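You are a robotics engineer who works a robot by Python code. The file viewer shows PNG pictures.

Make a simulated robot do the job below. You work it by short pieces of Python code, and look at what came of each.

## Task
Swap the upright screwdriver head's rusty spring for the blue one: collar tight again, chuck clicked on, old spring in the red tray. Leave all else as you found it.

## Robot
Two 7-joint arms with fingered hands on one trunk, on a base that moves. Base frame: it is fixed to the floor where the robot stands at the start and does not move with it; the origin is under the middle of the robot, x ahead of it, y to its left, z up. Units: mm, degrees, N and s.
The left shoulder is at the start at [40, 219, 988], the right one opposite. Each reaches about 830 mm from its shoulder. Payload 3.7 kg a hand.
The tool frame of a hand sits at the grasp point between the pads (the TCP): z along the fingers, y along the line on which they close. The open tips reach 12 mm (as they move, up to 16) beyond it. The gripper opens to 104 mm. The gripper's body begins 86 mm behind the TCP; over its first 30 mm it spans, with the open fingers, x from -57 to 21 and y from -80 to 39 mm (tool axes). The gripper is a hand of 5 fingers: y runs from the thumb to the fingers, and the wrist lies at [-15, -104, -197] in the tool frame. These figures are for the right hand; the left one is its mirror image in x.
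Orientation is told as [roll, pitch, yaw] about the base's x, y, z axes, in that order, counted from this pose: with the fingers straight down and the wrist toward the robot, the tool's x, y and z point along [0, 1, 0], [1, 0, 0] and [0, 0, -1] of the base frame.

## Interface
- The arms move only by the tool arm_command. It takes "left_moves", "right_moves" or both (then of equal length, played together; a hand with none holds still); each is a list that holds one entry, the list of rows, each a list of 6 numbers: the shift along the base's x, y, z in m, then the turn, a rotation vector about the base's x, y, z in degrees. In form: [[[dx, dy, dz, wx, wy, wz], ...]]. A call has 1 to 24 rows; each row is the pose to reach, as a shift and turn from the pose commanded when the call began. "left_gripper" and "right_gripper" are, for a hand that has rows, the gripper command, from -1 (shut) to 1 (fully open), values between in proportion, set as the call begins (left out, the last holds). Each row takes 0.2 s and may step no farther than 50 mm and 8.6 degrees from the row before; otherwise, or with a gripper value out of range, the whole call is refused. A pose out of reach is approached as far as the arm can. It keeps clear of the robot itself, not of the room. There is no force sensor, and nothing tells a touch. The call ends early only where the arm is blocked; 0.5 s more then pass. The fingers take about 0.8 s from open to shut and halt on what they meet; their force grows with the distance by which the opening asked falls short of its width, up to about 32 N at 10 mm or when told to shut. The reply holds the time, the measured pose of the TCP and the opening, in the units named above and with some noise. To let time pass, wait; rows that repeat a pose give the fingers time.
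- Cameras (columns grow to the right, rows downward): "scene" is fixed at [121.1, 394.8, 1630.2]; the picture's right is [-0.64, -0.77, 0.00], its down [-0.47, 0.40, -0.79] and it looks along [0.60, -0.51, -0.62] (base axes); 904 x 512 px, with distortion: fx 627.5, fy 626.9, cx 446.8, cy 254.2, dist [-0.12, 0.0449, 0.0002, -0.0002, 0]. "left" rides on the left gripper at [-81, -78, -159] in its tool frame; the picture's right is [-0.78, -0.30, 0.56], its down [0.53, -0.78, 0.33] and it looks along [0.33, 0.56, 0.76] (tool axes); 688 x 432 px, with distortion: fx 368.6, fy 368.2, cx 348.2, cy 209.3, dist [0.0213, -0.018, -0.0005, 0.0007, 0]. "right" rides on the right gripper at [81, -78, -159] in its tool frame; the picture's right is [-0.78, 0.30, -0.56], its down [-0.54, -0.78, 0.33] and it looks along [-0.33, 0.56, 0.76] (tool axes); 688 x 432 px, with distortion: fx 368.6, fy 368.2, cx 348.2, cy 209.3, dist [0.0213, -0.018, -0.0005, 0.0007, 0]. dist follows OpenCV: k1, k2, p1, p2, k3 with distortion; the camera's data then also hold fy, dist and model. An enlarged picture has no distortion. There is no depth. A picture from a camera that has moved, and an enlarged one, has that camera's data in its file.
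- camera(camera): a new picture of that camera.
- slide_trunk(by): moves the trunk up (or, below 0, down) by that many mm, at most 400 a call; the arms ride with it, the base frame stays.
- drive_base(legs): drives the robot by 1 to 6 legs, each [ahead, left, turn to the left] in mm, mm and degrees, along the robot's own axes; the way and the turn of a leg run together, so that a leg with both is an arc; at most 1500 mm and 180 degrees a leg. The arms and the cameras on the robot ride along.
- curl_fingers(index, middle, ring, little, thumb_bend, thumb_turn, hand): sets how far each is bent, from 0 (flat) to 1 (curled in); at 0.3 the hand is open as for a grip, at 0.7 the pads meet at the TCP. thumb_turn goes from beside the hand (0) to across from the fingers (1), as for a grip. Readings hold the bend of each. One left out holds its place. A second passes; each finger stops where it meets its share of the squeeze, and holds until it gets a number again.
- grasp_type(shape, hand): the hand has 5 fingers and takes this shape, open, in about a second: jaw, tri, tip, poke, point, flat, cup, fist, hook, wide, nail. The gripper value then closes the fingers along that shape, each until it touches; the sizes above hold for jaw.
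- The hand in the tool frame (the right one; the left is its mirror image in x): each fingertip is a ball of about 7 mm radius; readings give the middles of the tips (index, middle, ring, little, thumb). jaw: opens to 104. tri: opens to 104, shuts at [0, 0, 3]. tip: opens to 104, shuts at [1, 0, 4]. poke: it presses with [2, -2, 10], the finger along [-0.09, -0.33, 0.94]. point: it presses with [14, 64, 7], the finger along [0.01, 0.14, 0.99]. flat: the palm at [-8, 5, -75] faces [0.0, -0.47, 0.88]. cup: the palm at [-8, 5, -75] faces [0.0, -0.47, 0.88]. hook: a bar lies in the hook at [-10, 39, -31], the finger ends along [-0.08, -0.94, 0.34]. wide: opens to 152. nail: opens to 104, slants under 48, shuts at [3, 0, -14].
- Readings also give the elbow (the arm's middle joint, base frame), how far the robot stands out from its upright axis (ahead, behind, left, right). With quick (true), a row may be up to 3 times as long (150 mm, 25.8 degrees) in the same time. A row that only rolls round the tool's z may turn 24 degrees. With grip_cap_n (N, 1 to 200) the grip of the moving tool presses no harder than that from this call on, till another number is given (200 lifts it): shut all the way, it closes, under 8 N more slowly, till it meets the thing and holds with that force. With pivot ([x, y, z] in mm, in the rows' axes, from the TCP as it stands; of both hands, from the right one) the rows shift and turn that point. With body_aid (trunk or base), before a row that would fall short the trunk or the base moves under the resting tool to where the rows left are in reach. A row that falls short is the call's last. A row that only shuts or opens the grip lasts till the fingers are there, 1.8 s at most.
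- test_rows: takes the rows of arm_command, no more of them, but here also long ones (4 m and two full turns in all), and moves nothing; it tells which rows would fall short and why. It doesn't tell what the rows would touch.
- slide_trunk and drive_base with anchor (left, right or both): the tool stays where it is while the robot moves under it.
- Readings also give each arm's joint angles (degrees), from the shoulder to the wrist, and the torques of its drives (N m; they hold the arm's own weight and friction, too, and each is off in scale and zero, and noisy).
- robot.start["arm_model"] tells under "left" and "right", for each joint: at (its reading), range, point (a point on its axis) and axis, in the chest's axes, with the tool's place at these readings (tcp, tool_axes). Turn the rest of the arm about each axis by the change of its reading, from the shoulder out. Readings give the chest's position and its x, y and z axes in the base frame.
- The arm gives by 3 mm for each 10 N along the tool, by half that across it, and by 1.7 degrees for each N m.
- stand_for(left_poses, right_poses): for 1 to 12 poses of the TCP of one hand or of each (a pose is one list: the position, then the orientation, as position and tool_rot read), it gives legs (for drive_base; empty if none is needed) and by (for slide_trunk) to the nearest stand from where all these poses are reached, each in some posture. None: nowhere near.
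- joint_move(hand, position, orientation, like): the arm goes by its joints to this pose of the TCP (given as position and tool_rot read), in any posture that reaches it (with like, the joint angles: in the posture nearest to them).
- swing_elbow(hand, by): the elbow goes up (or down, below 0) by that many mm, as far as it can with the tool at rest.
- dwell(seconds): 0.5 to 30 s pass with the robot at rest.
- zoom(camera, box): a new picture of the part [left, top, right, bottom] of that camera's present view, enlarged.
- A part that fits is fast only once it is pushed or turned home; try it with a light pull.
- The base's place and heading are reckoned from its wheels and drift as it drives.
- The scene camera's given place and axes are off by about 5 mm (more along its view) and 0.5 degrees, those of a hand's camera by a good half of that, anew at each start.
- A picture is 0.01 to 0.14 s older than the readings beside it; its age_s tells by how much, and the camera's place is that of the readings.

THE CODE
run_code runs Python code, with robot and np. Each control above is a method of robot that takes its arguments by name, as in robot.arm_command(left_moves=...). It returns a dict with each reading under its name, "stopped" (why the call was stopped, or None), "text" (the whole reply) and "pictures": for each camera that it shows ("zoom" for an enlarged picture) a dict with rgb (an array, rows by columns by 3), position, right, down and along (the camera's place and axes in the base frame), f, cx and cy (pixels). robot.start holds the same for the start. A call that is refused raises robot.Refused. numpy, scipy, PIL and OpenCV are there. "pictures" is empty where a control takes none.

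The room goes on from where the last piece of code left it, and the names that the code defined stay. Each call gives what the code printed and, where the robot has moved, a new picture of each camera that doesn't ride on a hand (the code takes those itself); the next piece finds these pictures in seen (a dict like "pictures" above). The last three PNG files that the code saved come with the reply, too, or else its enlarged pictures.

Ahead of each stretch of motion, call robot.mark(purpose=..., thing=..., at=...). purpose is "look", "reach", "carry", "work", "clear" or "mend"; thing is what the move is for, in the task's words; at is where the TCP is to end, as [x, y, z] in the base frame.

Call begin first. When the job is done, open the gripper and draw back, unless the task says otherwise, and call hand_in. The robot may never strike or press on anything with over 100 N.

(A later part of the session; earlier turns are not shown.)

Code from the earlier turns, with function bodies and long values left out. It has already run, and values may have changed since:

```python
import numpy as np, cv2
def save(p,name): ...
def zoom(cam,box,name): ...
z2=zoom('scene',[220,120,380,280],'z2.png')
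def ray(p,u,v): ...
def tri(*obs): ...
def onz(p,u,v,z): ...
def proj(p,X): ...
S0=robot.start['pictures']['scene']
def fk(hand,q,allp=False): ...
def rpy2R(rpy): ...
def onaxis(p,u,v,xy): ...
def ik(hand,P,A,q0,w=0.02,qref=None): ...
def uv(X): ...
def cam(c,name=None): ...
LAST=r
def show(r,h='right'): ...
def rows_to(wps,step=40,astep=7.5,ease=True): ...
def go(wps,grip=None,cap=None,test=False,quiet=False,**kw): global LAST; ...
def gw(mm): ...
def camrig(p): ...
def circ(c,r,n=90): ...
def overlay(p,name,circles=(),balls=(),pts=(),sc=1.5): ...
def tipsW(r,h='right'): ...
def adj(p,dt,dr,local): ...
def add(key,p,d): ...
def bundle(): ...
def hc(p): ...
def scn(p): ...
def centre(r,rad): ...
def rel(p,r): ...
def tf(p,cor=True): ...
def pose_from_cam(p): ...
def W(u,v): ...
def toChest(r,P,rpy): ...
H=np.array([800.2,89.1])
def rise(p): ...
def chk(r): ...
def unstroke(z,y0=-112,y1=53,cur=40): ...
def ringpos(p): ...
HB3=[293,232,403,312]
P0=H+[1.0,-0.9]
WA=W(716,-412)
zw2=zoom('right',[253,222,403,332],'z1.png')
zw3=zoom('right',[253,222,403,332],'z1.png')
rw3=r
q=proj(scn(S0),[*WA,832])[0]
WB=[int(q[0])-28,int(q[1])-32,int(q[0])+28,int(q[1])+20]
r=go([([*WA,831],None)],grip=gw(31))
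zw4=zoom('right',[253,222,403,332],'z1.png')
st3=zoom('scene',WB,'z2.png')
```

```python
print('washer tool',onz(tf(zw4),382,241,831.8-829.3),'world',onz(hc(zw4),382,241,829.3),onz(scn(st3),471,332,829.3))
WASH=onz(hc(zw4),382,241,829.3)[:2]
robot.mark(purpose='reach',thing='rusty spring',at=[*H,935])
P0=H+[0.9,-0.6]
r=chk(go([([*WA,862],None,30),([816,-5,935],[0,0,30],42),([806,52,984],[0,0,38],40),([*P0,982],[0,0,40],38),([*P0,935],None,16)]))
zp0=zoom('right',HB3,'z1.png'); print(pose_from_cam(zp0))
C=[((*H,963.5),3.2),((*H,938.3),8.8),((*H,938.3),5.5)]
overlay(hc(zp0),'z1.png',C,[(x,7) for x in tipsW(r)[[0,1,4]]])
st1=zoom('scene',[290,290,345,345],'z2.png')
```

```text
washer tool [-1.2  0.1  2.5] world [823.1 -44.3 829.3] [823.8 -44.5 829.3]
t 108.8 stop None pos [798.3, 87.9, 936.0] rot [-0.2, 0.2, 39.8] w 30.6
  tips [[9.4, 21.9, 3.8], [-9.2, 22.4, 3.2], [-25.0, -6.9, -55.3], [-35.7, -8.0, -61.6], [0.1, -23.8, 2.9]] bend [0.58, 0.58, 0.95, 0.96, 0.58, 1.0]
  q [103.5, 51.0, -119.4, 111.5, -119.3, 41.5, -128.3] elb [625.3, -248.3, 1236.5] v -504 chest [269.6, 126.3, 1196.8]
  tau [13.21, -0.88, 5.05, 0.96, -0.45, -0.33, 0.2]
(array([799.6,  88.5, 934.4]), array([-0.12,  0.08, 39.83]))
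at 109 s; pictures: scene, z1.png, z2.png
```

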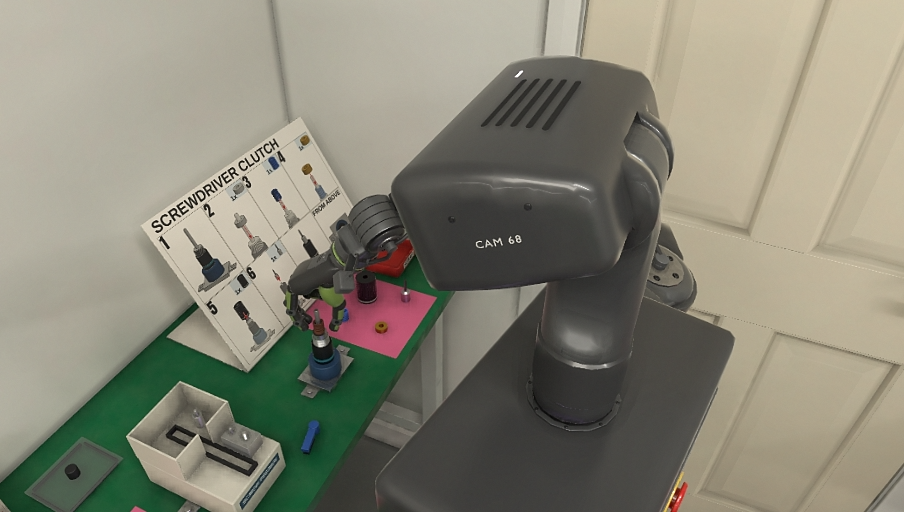

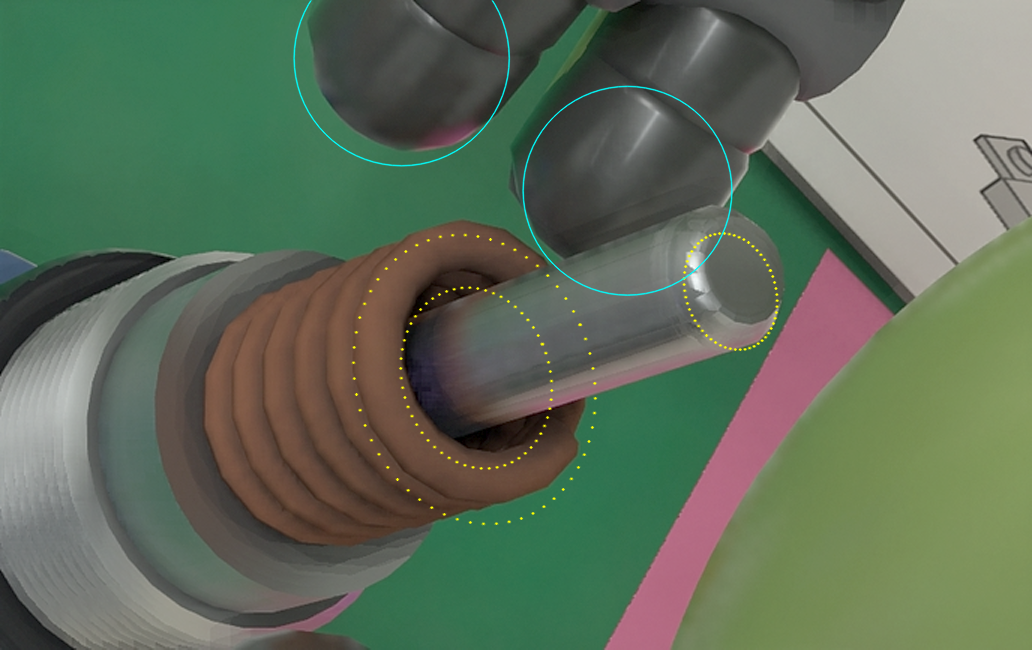

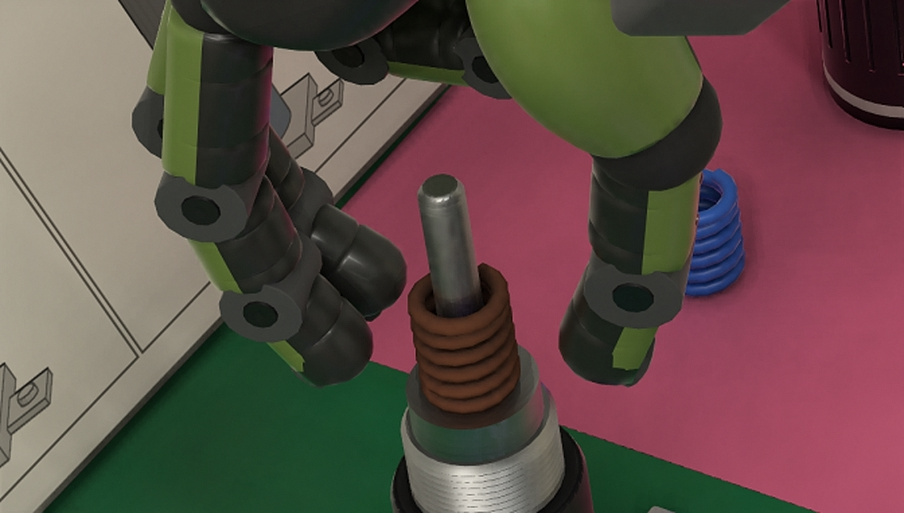

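```python
P1=P0+[0.4,0.7]
r=go([([*P1,935],None)],grip=gw(6),cap=5,quiet=True)
r=go([([*P1,935],None)],grip=gw(6),cap=5)
zp1=zoom('right',HB3,'z3.png')
robot.mark(purpose='carry',thing='rusty spring',at=[975,-170,850])
if r['right_gripper_width']>7.5:
    r=chk(go([([*P1,947],None,6),([*P1,992],None,15)]))
zp2=zoom('right',[253,222,403,332],'z1.png'); print(pose_from_cam(zp2))
st2=zoom('scene',[290,225,430,350],'z2.png')
```

```text
t 110.3 stop None pos [799.0, 87.9, 936.3] rot [-0.2, 0.2, 39.8] w 12.9
  tips [[8.5, 12.4, 4.4], [-8.0, 13.2, 3.2], [-24.8, -6.3, -60.7], [-37.1, -6.7, -66.2], [-0.5, -13.8, 2.7]] bend [0.66, 0.66, 0.99, 1.0, 0.65, 1.0]
  q [103.4, 50.7, -119.3, 111.2, -119.2, 41.5, -128.3] elb [622.9, -246.0, 1236.2] v -501 chest [269.7, 126.3, 1196.8]
  tau [12.75, -0.48, 4.96, 0.44, -0.43, -0.4, 0.08]
t 111.7 stop None pos [800.5, 89.6, 992.9] rot [-0.2, 0.2, 39.8] w 12.9
  tips [[8.5, 12.4, 4.4], [-8.0, 13.2, 3.2], [-24.8, -6.3, -60.7], [-37.1, -6.7, -66.2], [-0.5, -13.8, 2.7]] bend [0.66, 0.66, 0.99, 1.0, 0.65, 1.0]
  q [111.6, 51.6, -118.3, 112.4, -108.5, 45.6, -134.1] elb [620.0, -250.2, 1264.4] v -504 chest [269.5, 126.4, 1196.4]
  tau [12.53, -0.85, 5.28, -0.77, -0.36, -0.45, 0.14]
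(array([800.2,  89.9, 991.8]), array([-1.10e-01, -2.00e-02,  3.97e+01]))
at 112 s; pictures: scene, z3.png, z1.png, z2.png
```

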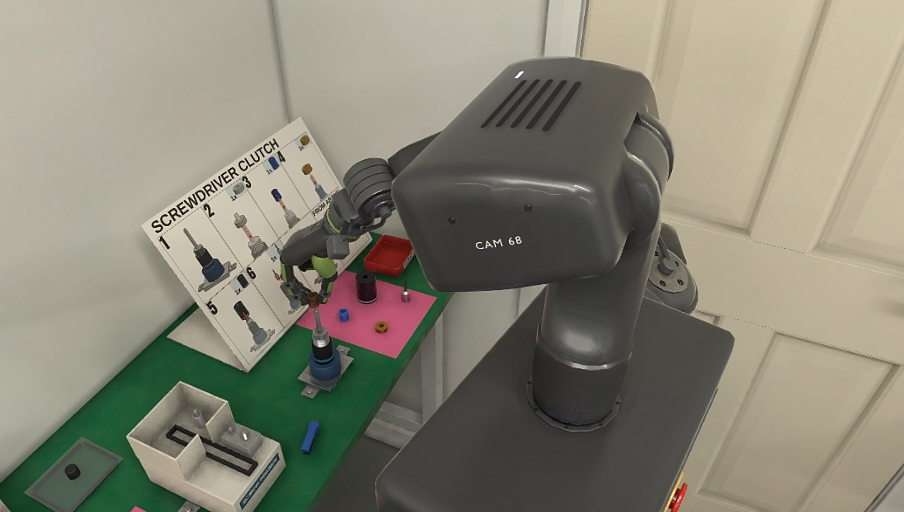

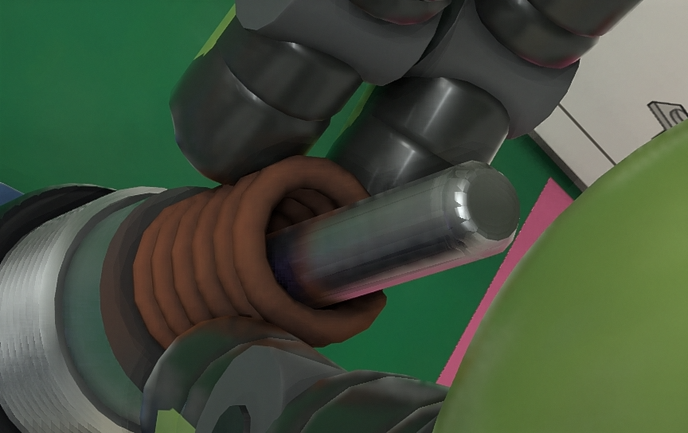

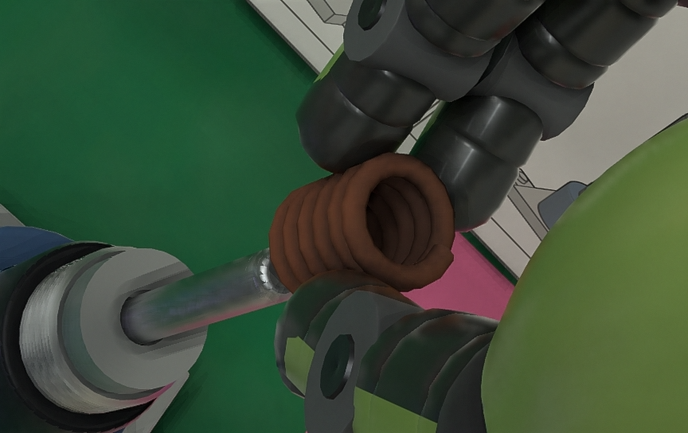

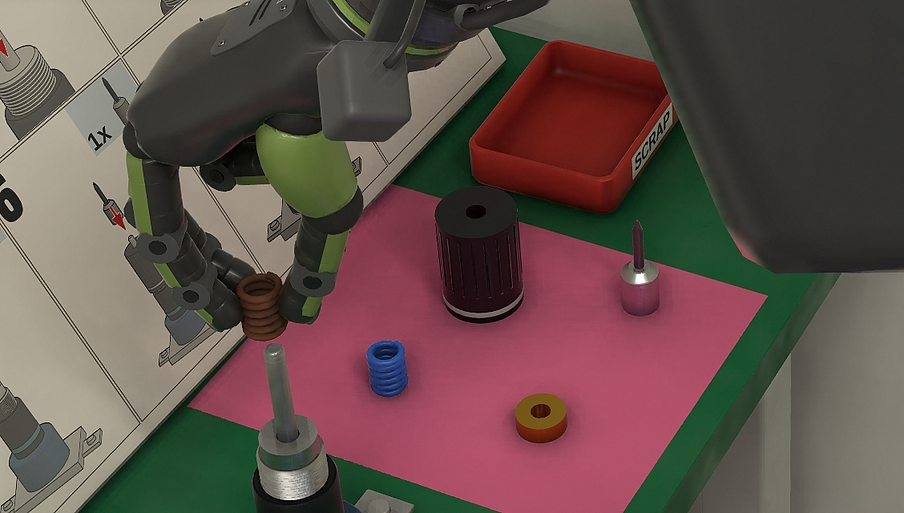

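```python
S=scn(st2)
b=onz(S,608,213,820.3); print('near bottom',b,uv(b)); print('rim',onaxis(S,608,183,b[:2])[0])
rim=[onz(scn(z2),*a,843) for a in ((660,447),(724,368),(828,391),(770,480))]
for x in rim: print(x,uv(x))
TR=np.mean(rim,0); print(TR,uv(TR))
print('card corner',uv(onz(S,505,62,829)),'table back corner',uv(onz(scn(S0),470,259,820)))
print('door frame foot',uv(onz(scn(S0),500,488,0)),uv(onz(scn(S0),520,489,0)))
TP=W(782,-585)
for yw in (10,0,-10):
    go([([835,30,990],[0,0,32]),([925,-115,935],[0,0,yw+6]),([*TP,890],[0,0,yw]),([*TP,843],None,15)],test=True)
    q,e=ik('right',*toChest(LAST,[*TP,843],[0,0,yw]),np.array(rw3['right_joint angles']))
    pts=fk('right',q,True)[2]; C_=np.array(LAST['chest axes']).T
    print(q.round(0),'elbow',uv(C_@pts[3]+LAST['chest position']),'wrist',uv(C_@pts[5]+LAST['chest position']))
    R=rpy2R([0,0,yw]); print([uv(np.array([*TP,843])+R@np.array(c)) for c in ((-58,-68,-100),(-58,40,-60),(24,55,-60),(81,-78,-135))])
```

```text
near bottom [ 926.3 -155.5  820.3] [ 755. -558.  820.]
rim [ 925.8 -156.2  839.5]
[ 992.8 -120.4  843. ] [ 830. -557.  843.]
[1037.8 -203.   843. ] [ 833. -651.  843.]
[ 971.9 -241.8  843. ] [ 756. -656.  843.]
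[ 920.3 -155.3  843. ] [ 750. -555.  843.]
[ 980.7   -180.125  843.   ] [ 792. -605.  843.]
card corner [ 856. -639.  829.] table back corner [ 643. -673.  820.]
door frame foot [ 527. -684.    0.] [ 472. -704.    0.]
13 every row is in reach
right fingertips at the last pose, as now bent (base frame): [[971.0, -156.0, 839.0], [974.0, -173.0, 840.0], [959.0, -193.0, 904.0], [961.0, -205.0, 910.0], [946.0, -170.0, 840.0]]
[  82.   58. -110.   65.  -96.   28. -158.] elbow [ 416. -522. 1165.] wrist [ 677. -568. 1040.]
[array([ 699., -620.,  943.]), array([ 803., -652.,  903.]), array([ 841., -578.,  903.]), array([ 730., -484.,  978.])]
13 every row is in reach
right fingertips at the last pose, as now bent (base frame): [[972.0, -158.0, 839.0], [973.0, -175.0, 840.0], [954.0, -192.0, 904.0], [954.0, -204.0, 910.0], [946.0, -167.0, 840.0]]
[  87.   57. -118.   68. -109.   30. -134.] elbow [ 424. -520. 1177.] wrist [ 681. -551. 1040.]
[array([ 694., -605.,  943.]), array([ 791., -654.,  903.]), array([ 841., -588.,  903.]), array([ 749., -477.,  978.])]
13 every row is in reach
right fingertips at the last pose, as now bent (base frame): [[974.0, -161.0, 839.0], [972.0, -178.0, 840.0], [950.0, -191.0, 904.0], [948.0, -203.0, 910.0], [946.0, -165.0, 840.0]]
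[  88.   55. -119.   70. -118.   36. -116.] elbow [ 431. -517. 1179.] wrist [ 689. -534. 1040.]
[array([ 692., -590.,  943.]), array([ 778., -655.,  903.]), array([ 840., -598.,  903.]), array([ 768., -473.,  978.])]
at 112 s; pictures: scene
```

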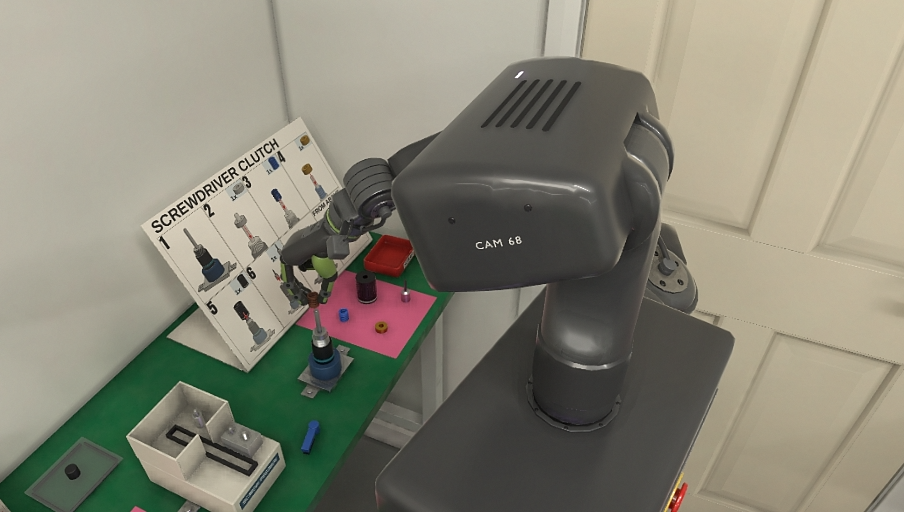

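```python
TP=W(793,-589)
r=chk(go([([835,32,990],[0,0,32]),([925,-112,940],[0,0,14]),([*TP,892],[0,0,8]),([*TP,850],None,16),([*TP,841.5],None,5)]))
zp3=cam('right','r.png')
st2=zoom('scene',[350,220,430,290],'z2.png')
```

```text
t 115.1 stop None pos [973.4, -167.7, 841.9] rot [-0.1, -0.3, 7.9] w 13.4
  tips [[7.6, 11.5, 4.1], [-9.1, 13.2, 3.2], [-25.2, -5.0, -61.7], [-37.8, -5.3, -68.3], [-1.0, -12.7, 1.8]] bend [0.66, 0.66, 1.0, 1.0, 0.65, 1.0]
  q [87.6, 54.9, -120.4, 63.0, -92.8, 25.0, -154.6] elb [619.8, -267.4, 1177.4] v -519 chest [269.5, 125.0, 1197.4]
  tau [13.64, 1.09, 3.01, -0.79, -0.21, -0.45, 0.17]
at 115 s; pictures: scene, r.png, z2.png
```

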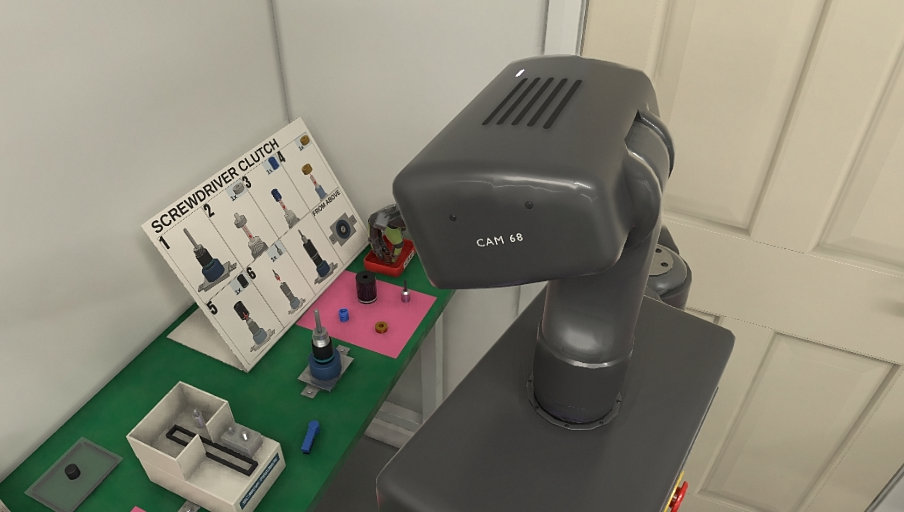

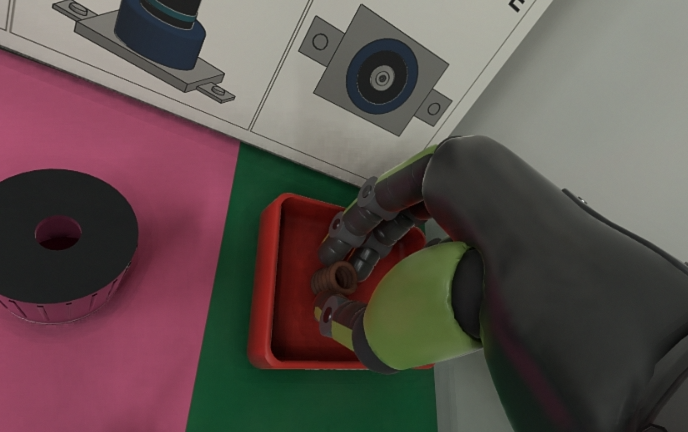

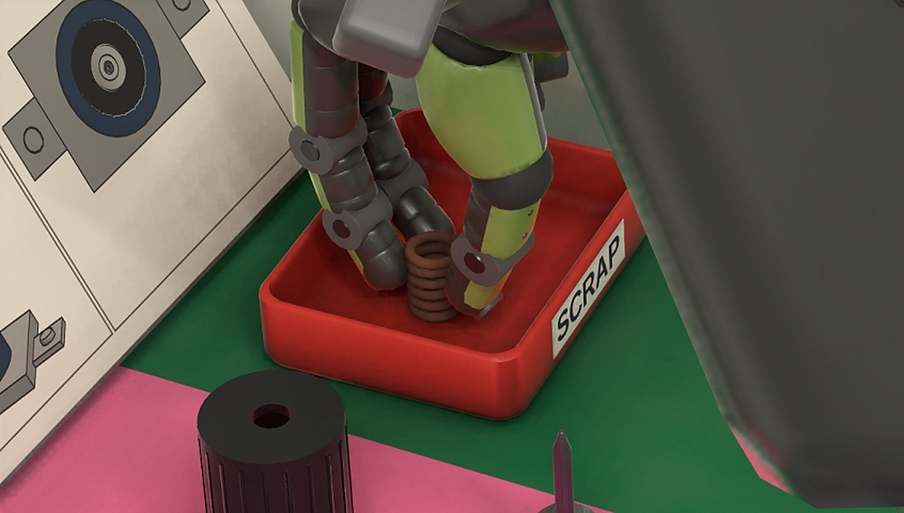

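```python
robot.mark(purpose='clear',thing='rusty spring',at=[*TP,900])
r=go([([*TP,841],None)],grip=gw(29),quiet=True)
r=go([([*TP,841],None)],quiet=True) if r['right_gripper_width']<22 else r
BS=np.array([889.9,-4.8])+[1.0,0.2]
robot.mark(purpose='reach',thing='blue spring',at=[*BS,838])
r=chk(go([([*TP,866],None,25),([965,-152,902],[0,0,11],42),([905,-35,905],[0,0,23],45),([*BS,882],[0,0,25],42),([*BS,838],None,15)]))
zb0=zoom('right',HB3,'z1.png'); print(pose_from_cam(zb0))
overlay(hc(zb0),'z1.png',[((889.9,-4.8,841),8.8),((889.9,-4.8,841),5.5)],[(x,7) for x in tipsW(r)[[0,1,4]]])
st1=zoom('scene',[300,230,430,345],'z2.png')
```

```text
t 120.0 stop None pos [888.9, -6.0, 837.9] rot [0.0, 0.1, 24.6] w 30.2
  tips [[8.4, 21.5, 3.7], [-7.8, 20.5, 3.2], [-24.7, -7.2, -56.5], [-35.4, -8.2, -61.7], [-0.5, -22.5, 2.7]] bend [0.59, 0.59, 0.95, 0.96, 0.58, 1.0]
  q [90.5, 51.2, -121.9, 88.7, -123.6, 29.4, -126.0] elb [629.5, -247.5, 1191.9] v -506 chest [269.0, 125.5, 1197.3]
  tau [13.97, 0.96, 3.9, 0.04, -0.23, -0.48, 0.13]
(array([889.3,  -4.9, 837.3]), array([ 0.08,  0.08, 24.6 ]))
at 120 s; pictures: scene, z1.png, z2.png
```

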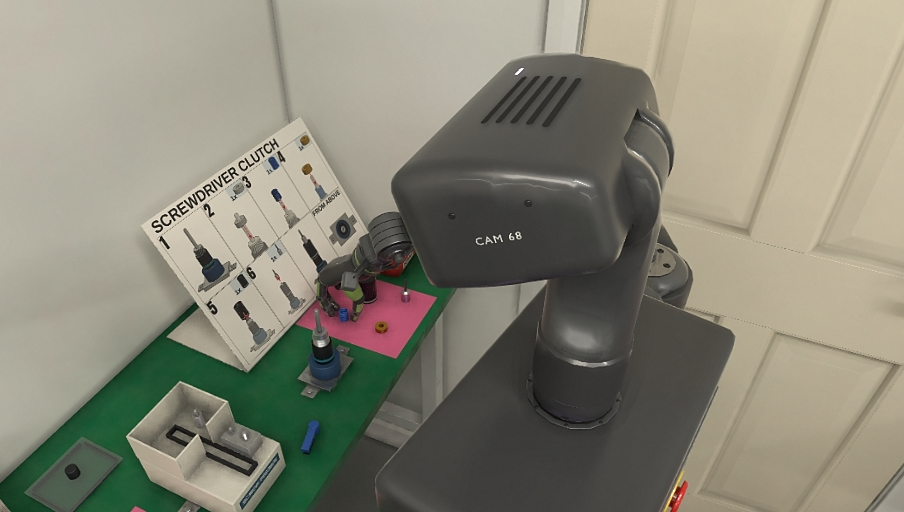

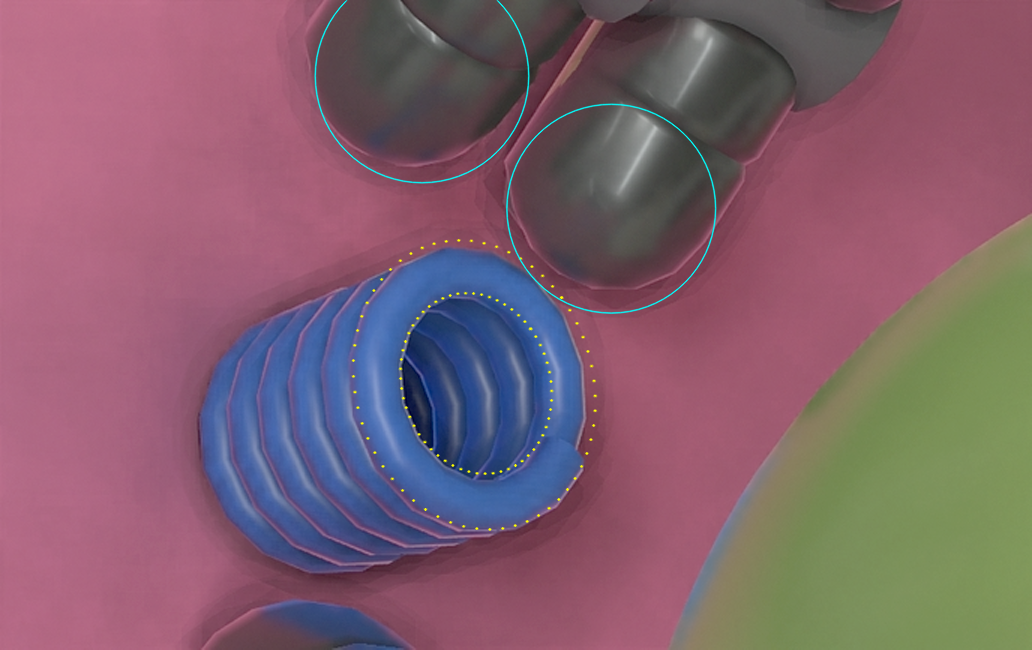

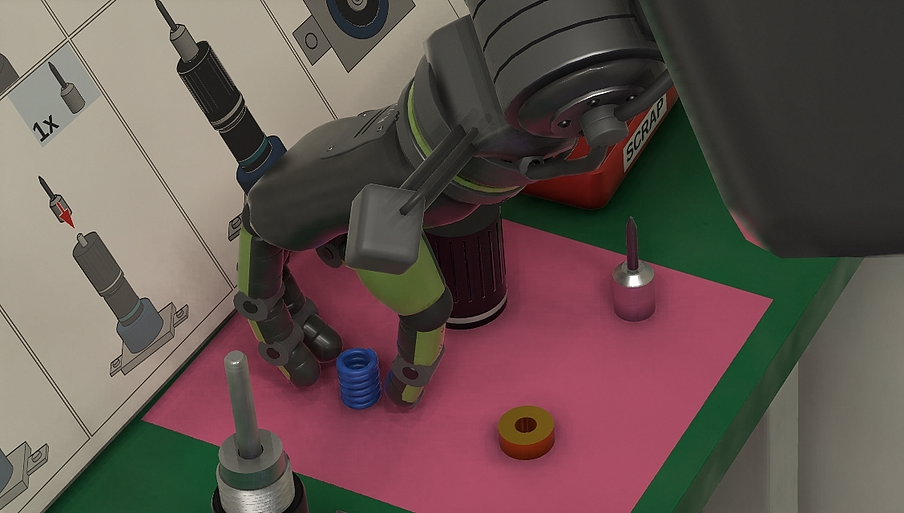

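```python
print(onz(tf(zb0),474/1.5,388/1.5,837.6-841))
r=go([([*BS,838],None)],grip=gw(6),cap=5,quiet=True)
if r['right_gripper_width']>15: r=go([([*BS,838],None)],grip=gw(6),cap=5,quiet=True)
show(r)
zb1=zoom('right',HB3,'z3.png')
robot.mark(purpose='carry',thing='blue spring',at=[*H,936])
P0=H+[1.0,0.0]
if 8<r['right_gripper_width']<16:
    r=chk(go([([*BS,854],None,8),([880,5,925],[0,0,28],38),([850,38,988],[0,0,34],40),([815,75,998],[0,0,40],30),([*P0,992],None,20),([*P0,986],None,6)]))
zb2=zoom('right',HB3,'z1.png'); print(pose_from_cam(zb2)); rb2=r
IB=[296,288,338,334]
sb2=zoom('scene',IB,'z2.png')
```

```text
[-0.3  0.3 -3.4]
t 121.6 stop None pos [888.9, -5.8, 837.9] rot [0.0, 0.1, 24.6] w 15.5
  tips [[8.5, 13.1, 4.1], [-9.1, 13.5, 3.2], [-25.5, -6.3, -62.8], [-35.7, -6.3, -69.0], [0.1, -13.1, 1.8]] bend [0.66, 0.66, 1.0, 1.0, 0.64, 1.0]
  q [90.5, 51.2, -121.9, 88.7, -123.7, 29.4, -126.0] elb [629.5, -247.5, 1191.9] v -506 chest [269.0, 125.5, 1197.3]
  tau [13.79, 0.92, 4.54, 0.35, -0.38, -0.32, 0.17]
t 124.2 stop None pos [799.8, 89.1, 985.2] rot [-0.1, 0.1, 39.9] w 15.5
  tips [[8.5, 13.1, 4.1], [-9.1, 13.5, 3.2], [-25.2, -6.5, -64.2], [-36.7, -5.9, -68.7], [0.1, -13.1, 1.8]] bend [0.66, 0.66, 1.0, 1.0, 0.64, 1.0]
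  q [111.0, 51.3, -119.3, 112.3, -109.6, 44.5, -133.6] elb [618.1, -253.5, 1264.6] v -506 chest [268.9, 125.8, 1196.8]
  tau [12.64, -0.75, 5.03, -0.23, -0.39, -0.6, 0.04]
(array([800. ,  89.2, 985.3]), array([-0.08,  0.11, 39.95]))
at 124 s; pictures: scene, z3.png, z1.png, z2.png
```

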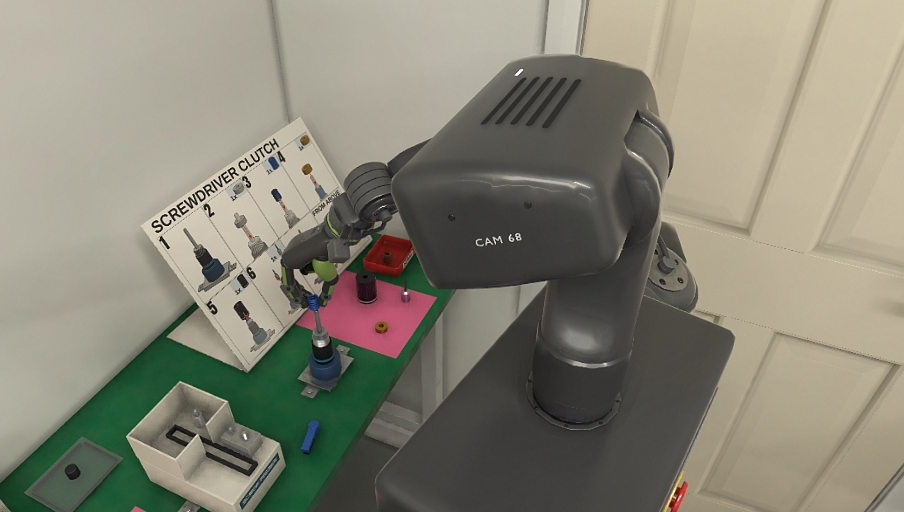

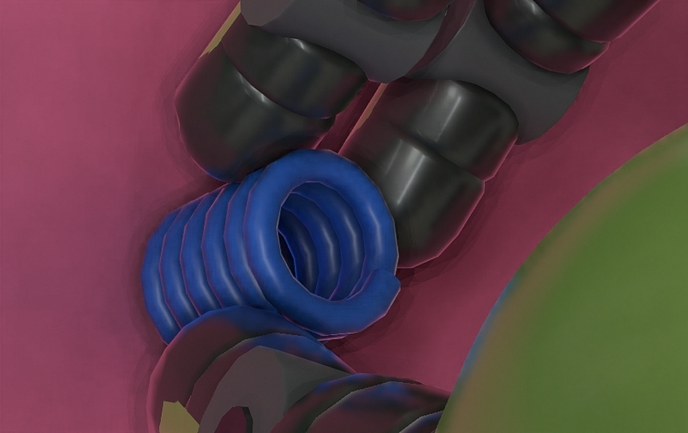

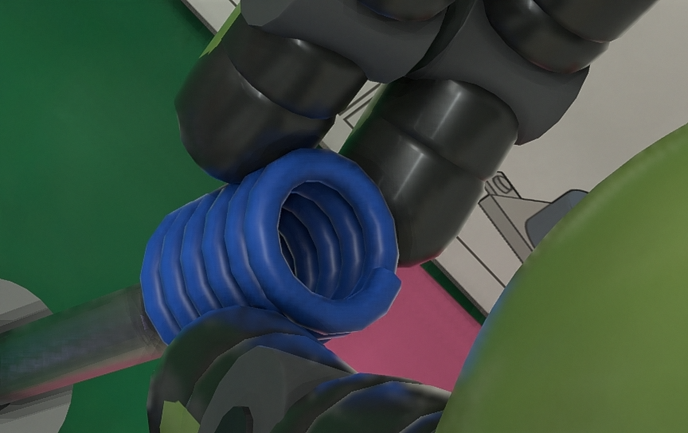

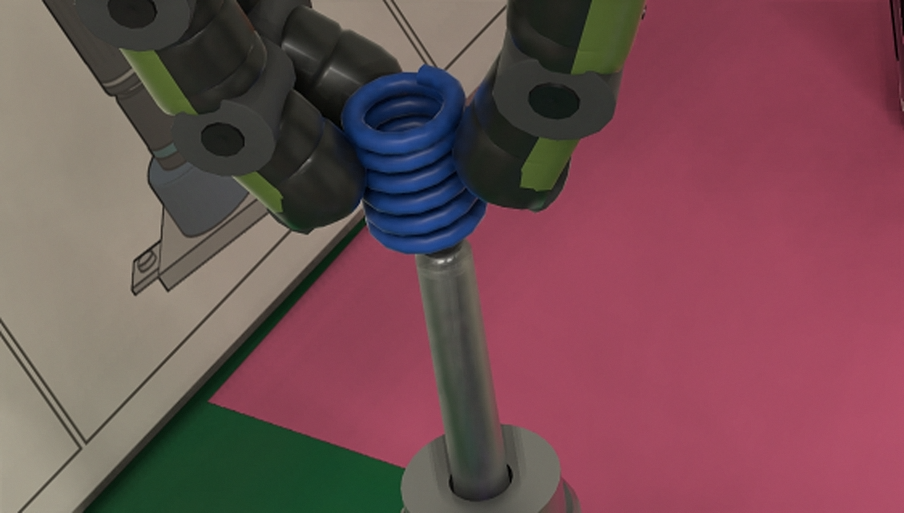

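```python
zb3=zoom('right',[213,232,393,362],'z3.png')
print('hand top',onz(hc(zb2),322,242,988.7),'tool',onz(tf(zb2),322,242,-3.4))
print('scene top',onz(scn(sb2),404,109,988.7),'bot',onz(scn(sb2),425,208,970),'spindle',onz(scn(sb2),443,254,963.3))
c=onz(hc(zb2),322,242,988.7)
overlay(hc(zb3),'z1.png',[((*c[:2],988.7),8.6),((*c[:2],970),8.6),((*H,918),11.6),((*H,918),4),((*H,962),4)])
overlay(scn(sb2),'z2.png',[((*c[:2],988.7),8.6),((*c[:2],970),8.6),((*H,918),11.6),((*H,918),4),((*H,962),4)])
```

```text
hand top [801.8  90.3 988.7] tool [-0.3  2.1 -3.4]
scene top [802.6  90.5 988.7] bot [802.1  90.  970. ] spindle [799.   89.9 963.3]
at 124 s; pictures: z3.png, z1.png, z2.png
```

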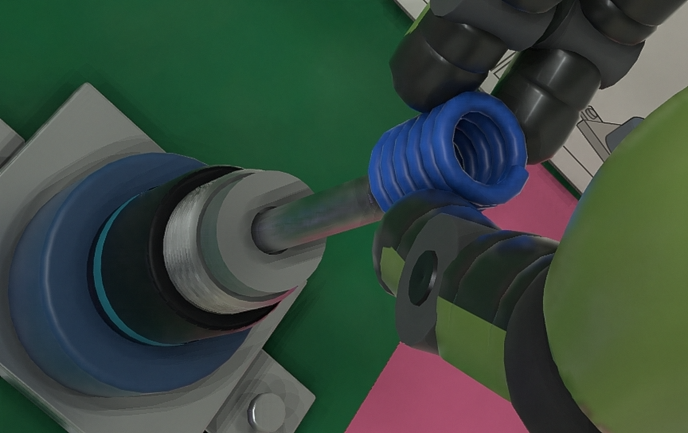

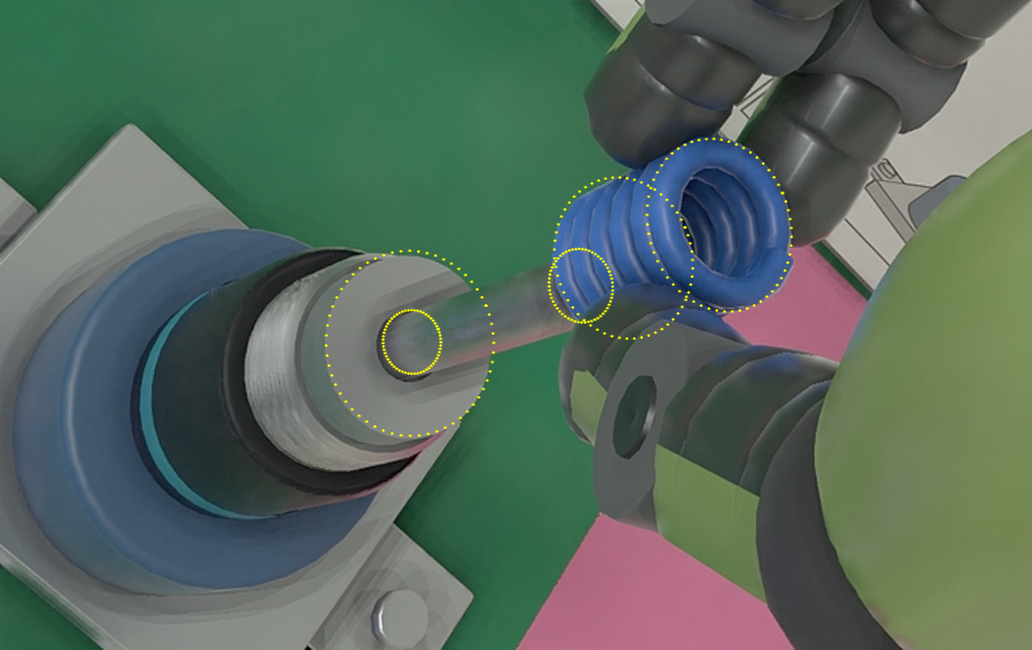

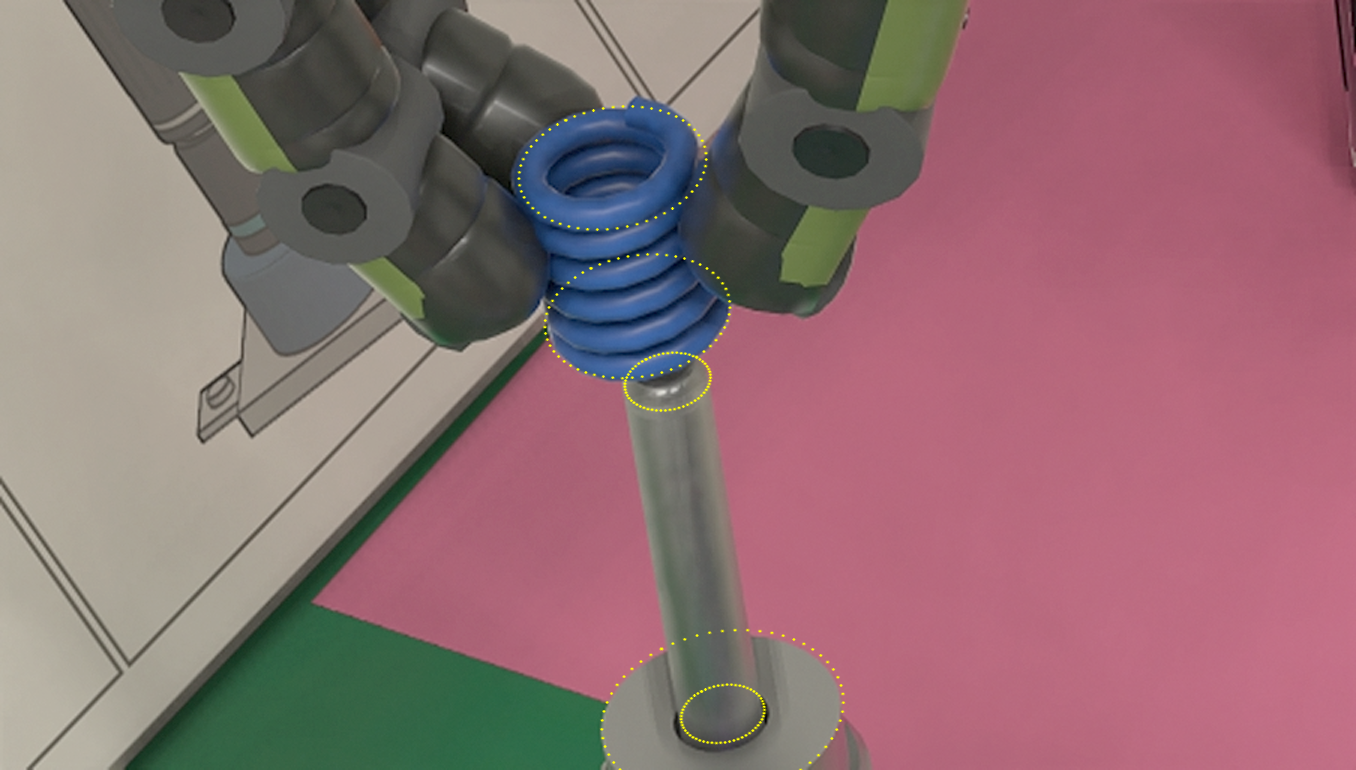

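```python
P1=P0+[-1.8,-1.4]
r=go([([*P1,984],None),([*P1,982],None),([*P1,972],None,3.4)])
zb4=zoom('right',HB3,'z1.png'); print(pose_from_cam(zb4))
sb4=zoom('scene',IB,'z2.png')
```

```text
t 125.7 stop None pos [798.8, 87.4, 972.7] rot [-0.1, 0.1, 39.9] w 15.5
  tips [[8.5, 13.1, 4.1], [-9.1, 13.5, 3.2], [-25.2, -6.5, -64.2], [-36.7, -5.9, -68.7], [0.1, -13.1, 1.8]] bend [0.66, 0.66, 1.0, 1.0, 0.64, 1.0]
  q [109.3, 51.5, -119.6, 112.4, -112.1, 43.5, -132.2] elb [623.6, -251.1, 1256.4] v -506 chest [268.8, 125.8, 1196.8]
  tau [12.12, -1.01, 5.12, 0.02, -0.52, -0.41, 0.22]
(array([798.3,  90.6, 971.7]), array([-0.13,  0.1 , 40.  ]))
at 126 s; pictures: scene, z1.png, z2.png
```

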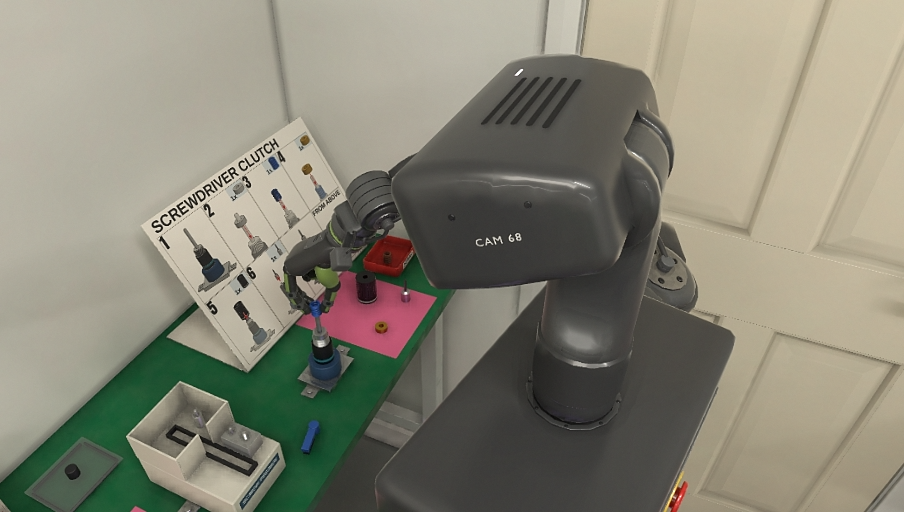

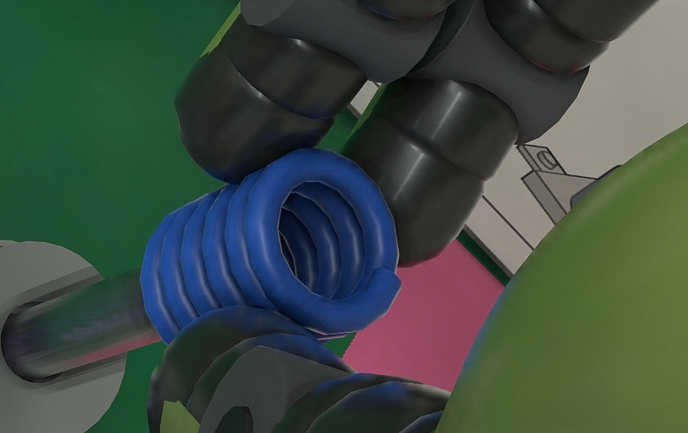

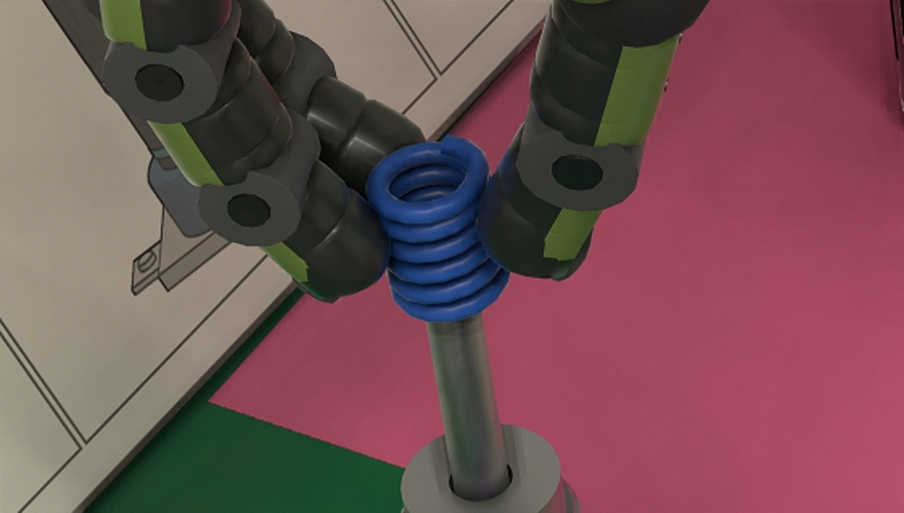

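```python
r=chk(go([([*P1,942],None,10),([*P1,935],None,3.5)],quiet=True)); print(r['right_position'])
robot.mark(purpose='clear',thing='blue spring',at=[*H,985])
r=go([([*P1,935],None)],grip=gw(33),quiet=True); print(r['right_gripper_width'])
sb5=zoom('scene',[300,305,340,352],'z3.png')
WB2=np.array([824.2,-44.1])
robot.mark(purpose='reach',thing='brass ring',at=[*WB2,832])
r=chk(go([([*P1,984],None,25),([806,48,986],[0,0,36],42),([816,-4,930],[0,0,28],42),([823,-38,868],[0,0,22],38),([*WB2,843],None,14),([*WB2,832.5],None,5.5)]))
zw5=zoom('right',[253,222,403,332],'z1.png'); print(pose_from_cam(zw5))
st3=zoom('scene',[296,290,410,355],'z2.png')
```

```text
[798.6, 87.6, 935.7]
33.5
t 131.1 stop None pos [822.6, -45.3, 831.5] rot [-0.3, 0.0, 22.2] w 33.7
  tips [[9.1, 24.4, 4.4], [-9.6, 22.8, 3.7], [-25.4, -7.9, -54.9], [-36.3, -8.1, -62.0], [-0.4, -24.9, 2.8]] bend [0.57, 0.58, 0.95, 0.96, 0.57, 1.0]
  q [90.4, 63.8, -122.4, 105.7, -139.4, 35.1, -114.3] elb [584.1, -303.0, 1184.5] v -535 chest [270.2, 126.3, 1193.2]
  tau [11.0, 1.16, 4.47, 1.24, -0.5, -0.29, 0.22]
(array([823.7, -42.3, 832.9]), array([-0.17,  0.  , 22.26]))
at 131 s; pictures: scene, z3.png, z1.png, z2.png
```

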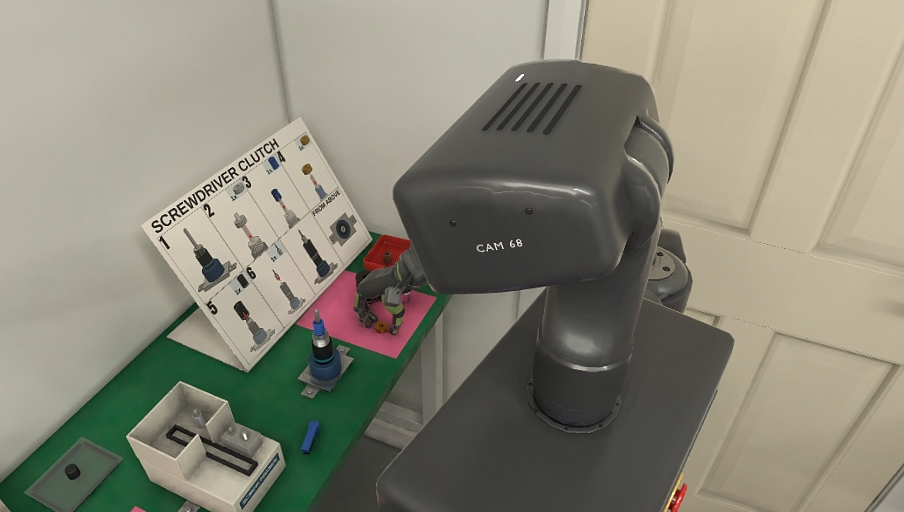

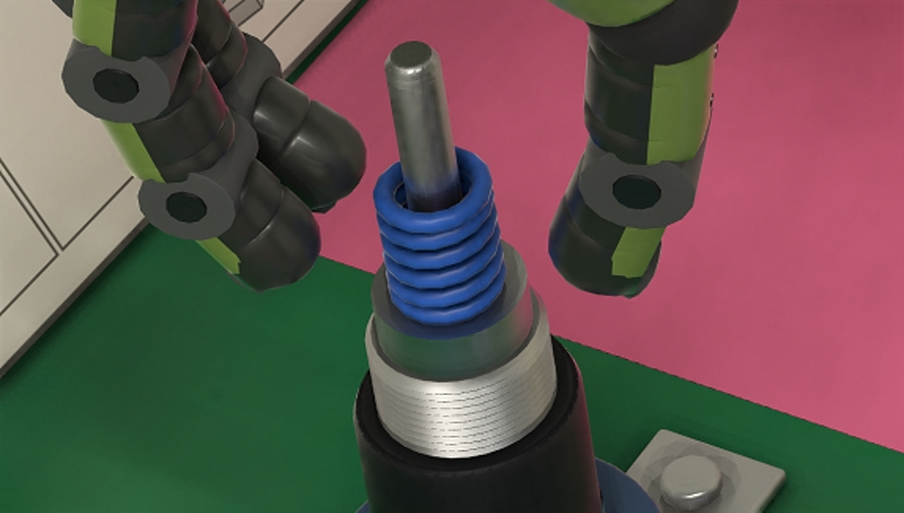

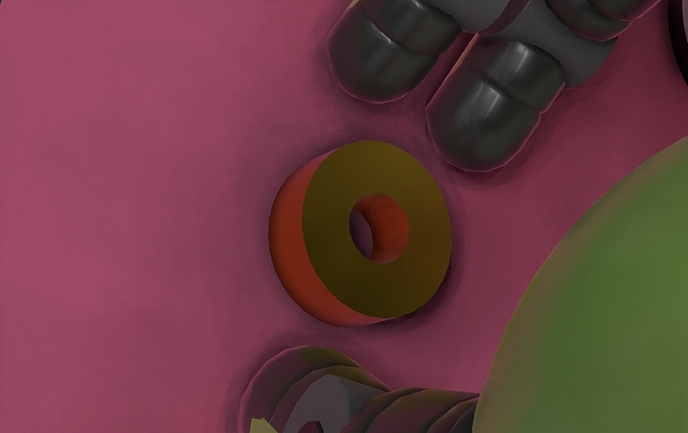

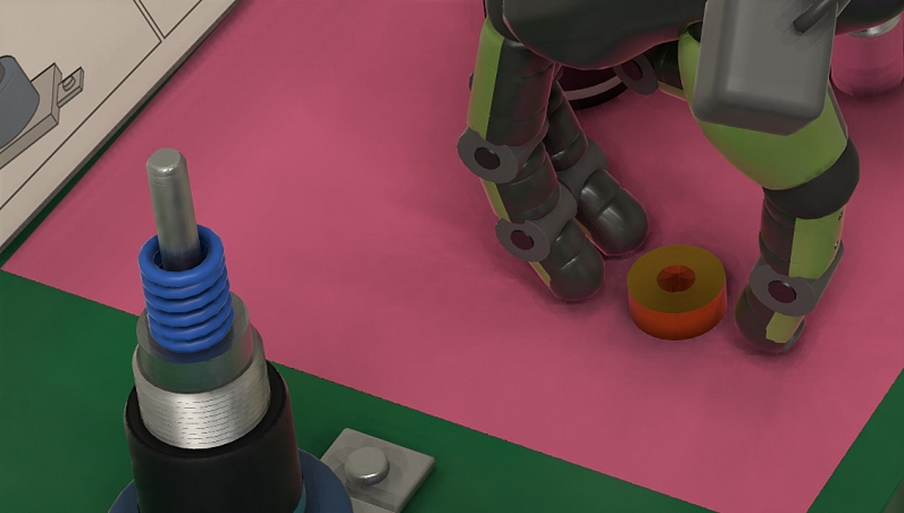

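```python
r=go([([*WB2,832],None)],grip=gw(13),cap=6,quiet=True)
r=go([([*WB2,832],None)],grip=gw(13),cap=6)
zw6=zoom('right',[253,222,403,332],'z3.png')
robot.mark(purpose='carry',thing='brass ring',at=[*H,951])
r=go([([*WB2,844],None,6)])
zw7=zoom('right',[253,222,403,332],'z1.png'); print(pose_from_cam(zw7))
st3=zoom('scene',WB,'z2.png')
```

```text
t 132.9 stop None pos [822.7, -43.8, 833.4] rot [-0.3, 0.0, 22.2] w 16.5
  tips [[9.5, 13.8, 3.4], [-8.3, 13.8, 4.4], [-25.2, -7.9, -62.9], [-36.2, -5.9, -69.0], [0.0, -17.4, 3.5]] bend [0.64, 0.65, 1.0, 1.0, 0.63, 1.0]
  q [90.4, 63.9, -122.4, 105.6, -139.4, 35.0, -114.4] elb [585.7, -303.0, 1184.5] v -535 chest [270.2, 126.3, 1193.2]
  tau [10.84, 0.91, 4.23, 1.28, -0.42, -0.22, 0.15]
t 133.8 stop None pos [823.5, -44.2, 844.0] rot [-0.3, 0.0, 22.1] w 17.3
  tips [[9.5, 13.8, 3.4], [-8.3, 13.8, 4.4], [-25.2, -4.9, -64.9], [-37.4, -4.3, -69.9], [0.0, -17.4, 3.5]] bend [0.65, 0.65, 1.0, 1.0, 0.63, 1.0]
  q [92.1, 64.6, -122.4, 106.7, -137.3, 36.1, -116.1] elb [582.9, -307.4, 1189.0] v -538 chest [270.1, 126.3, 1193.2]
  tau [11.31, 0.46, 4.33, 1.08, -0.41, -0.22, 0.09]
(array([824. , -43.5, 843. ]), array([-0.27, -0.06, 22.2 ]))
at 134 s; pictures: scene, z3.png, z1.png, z2.png
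```

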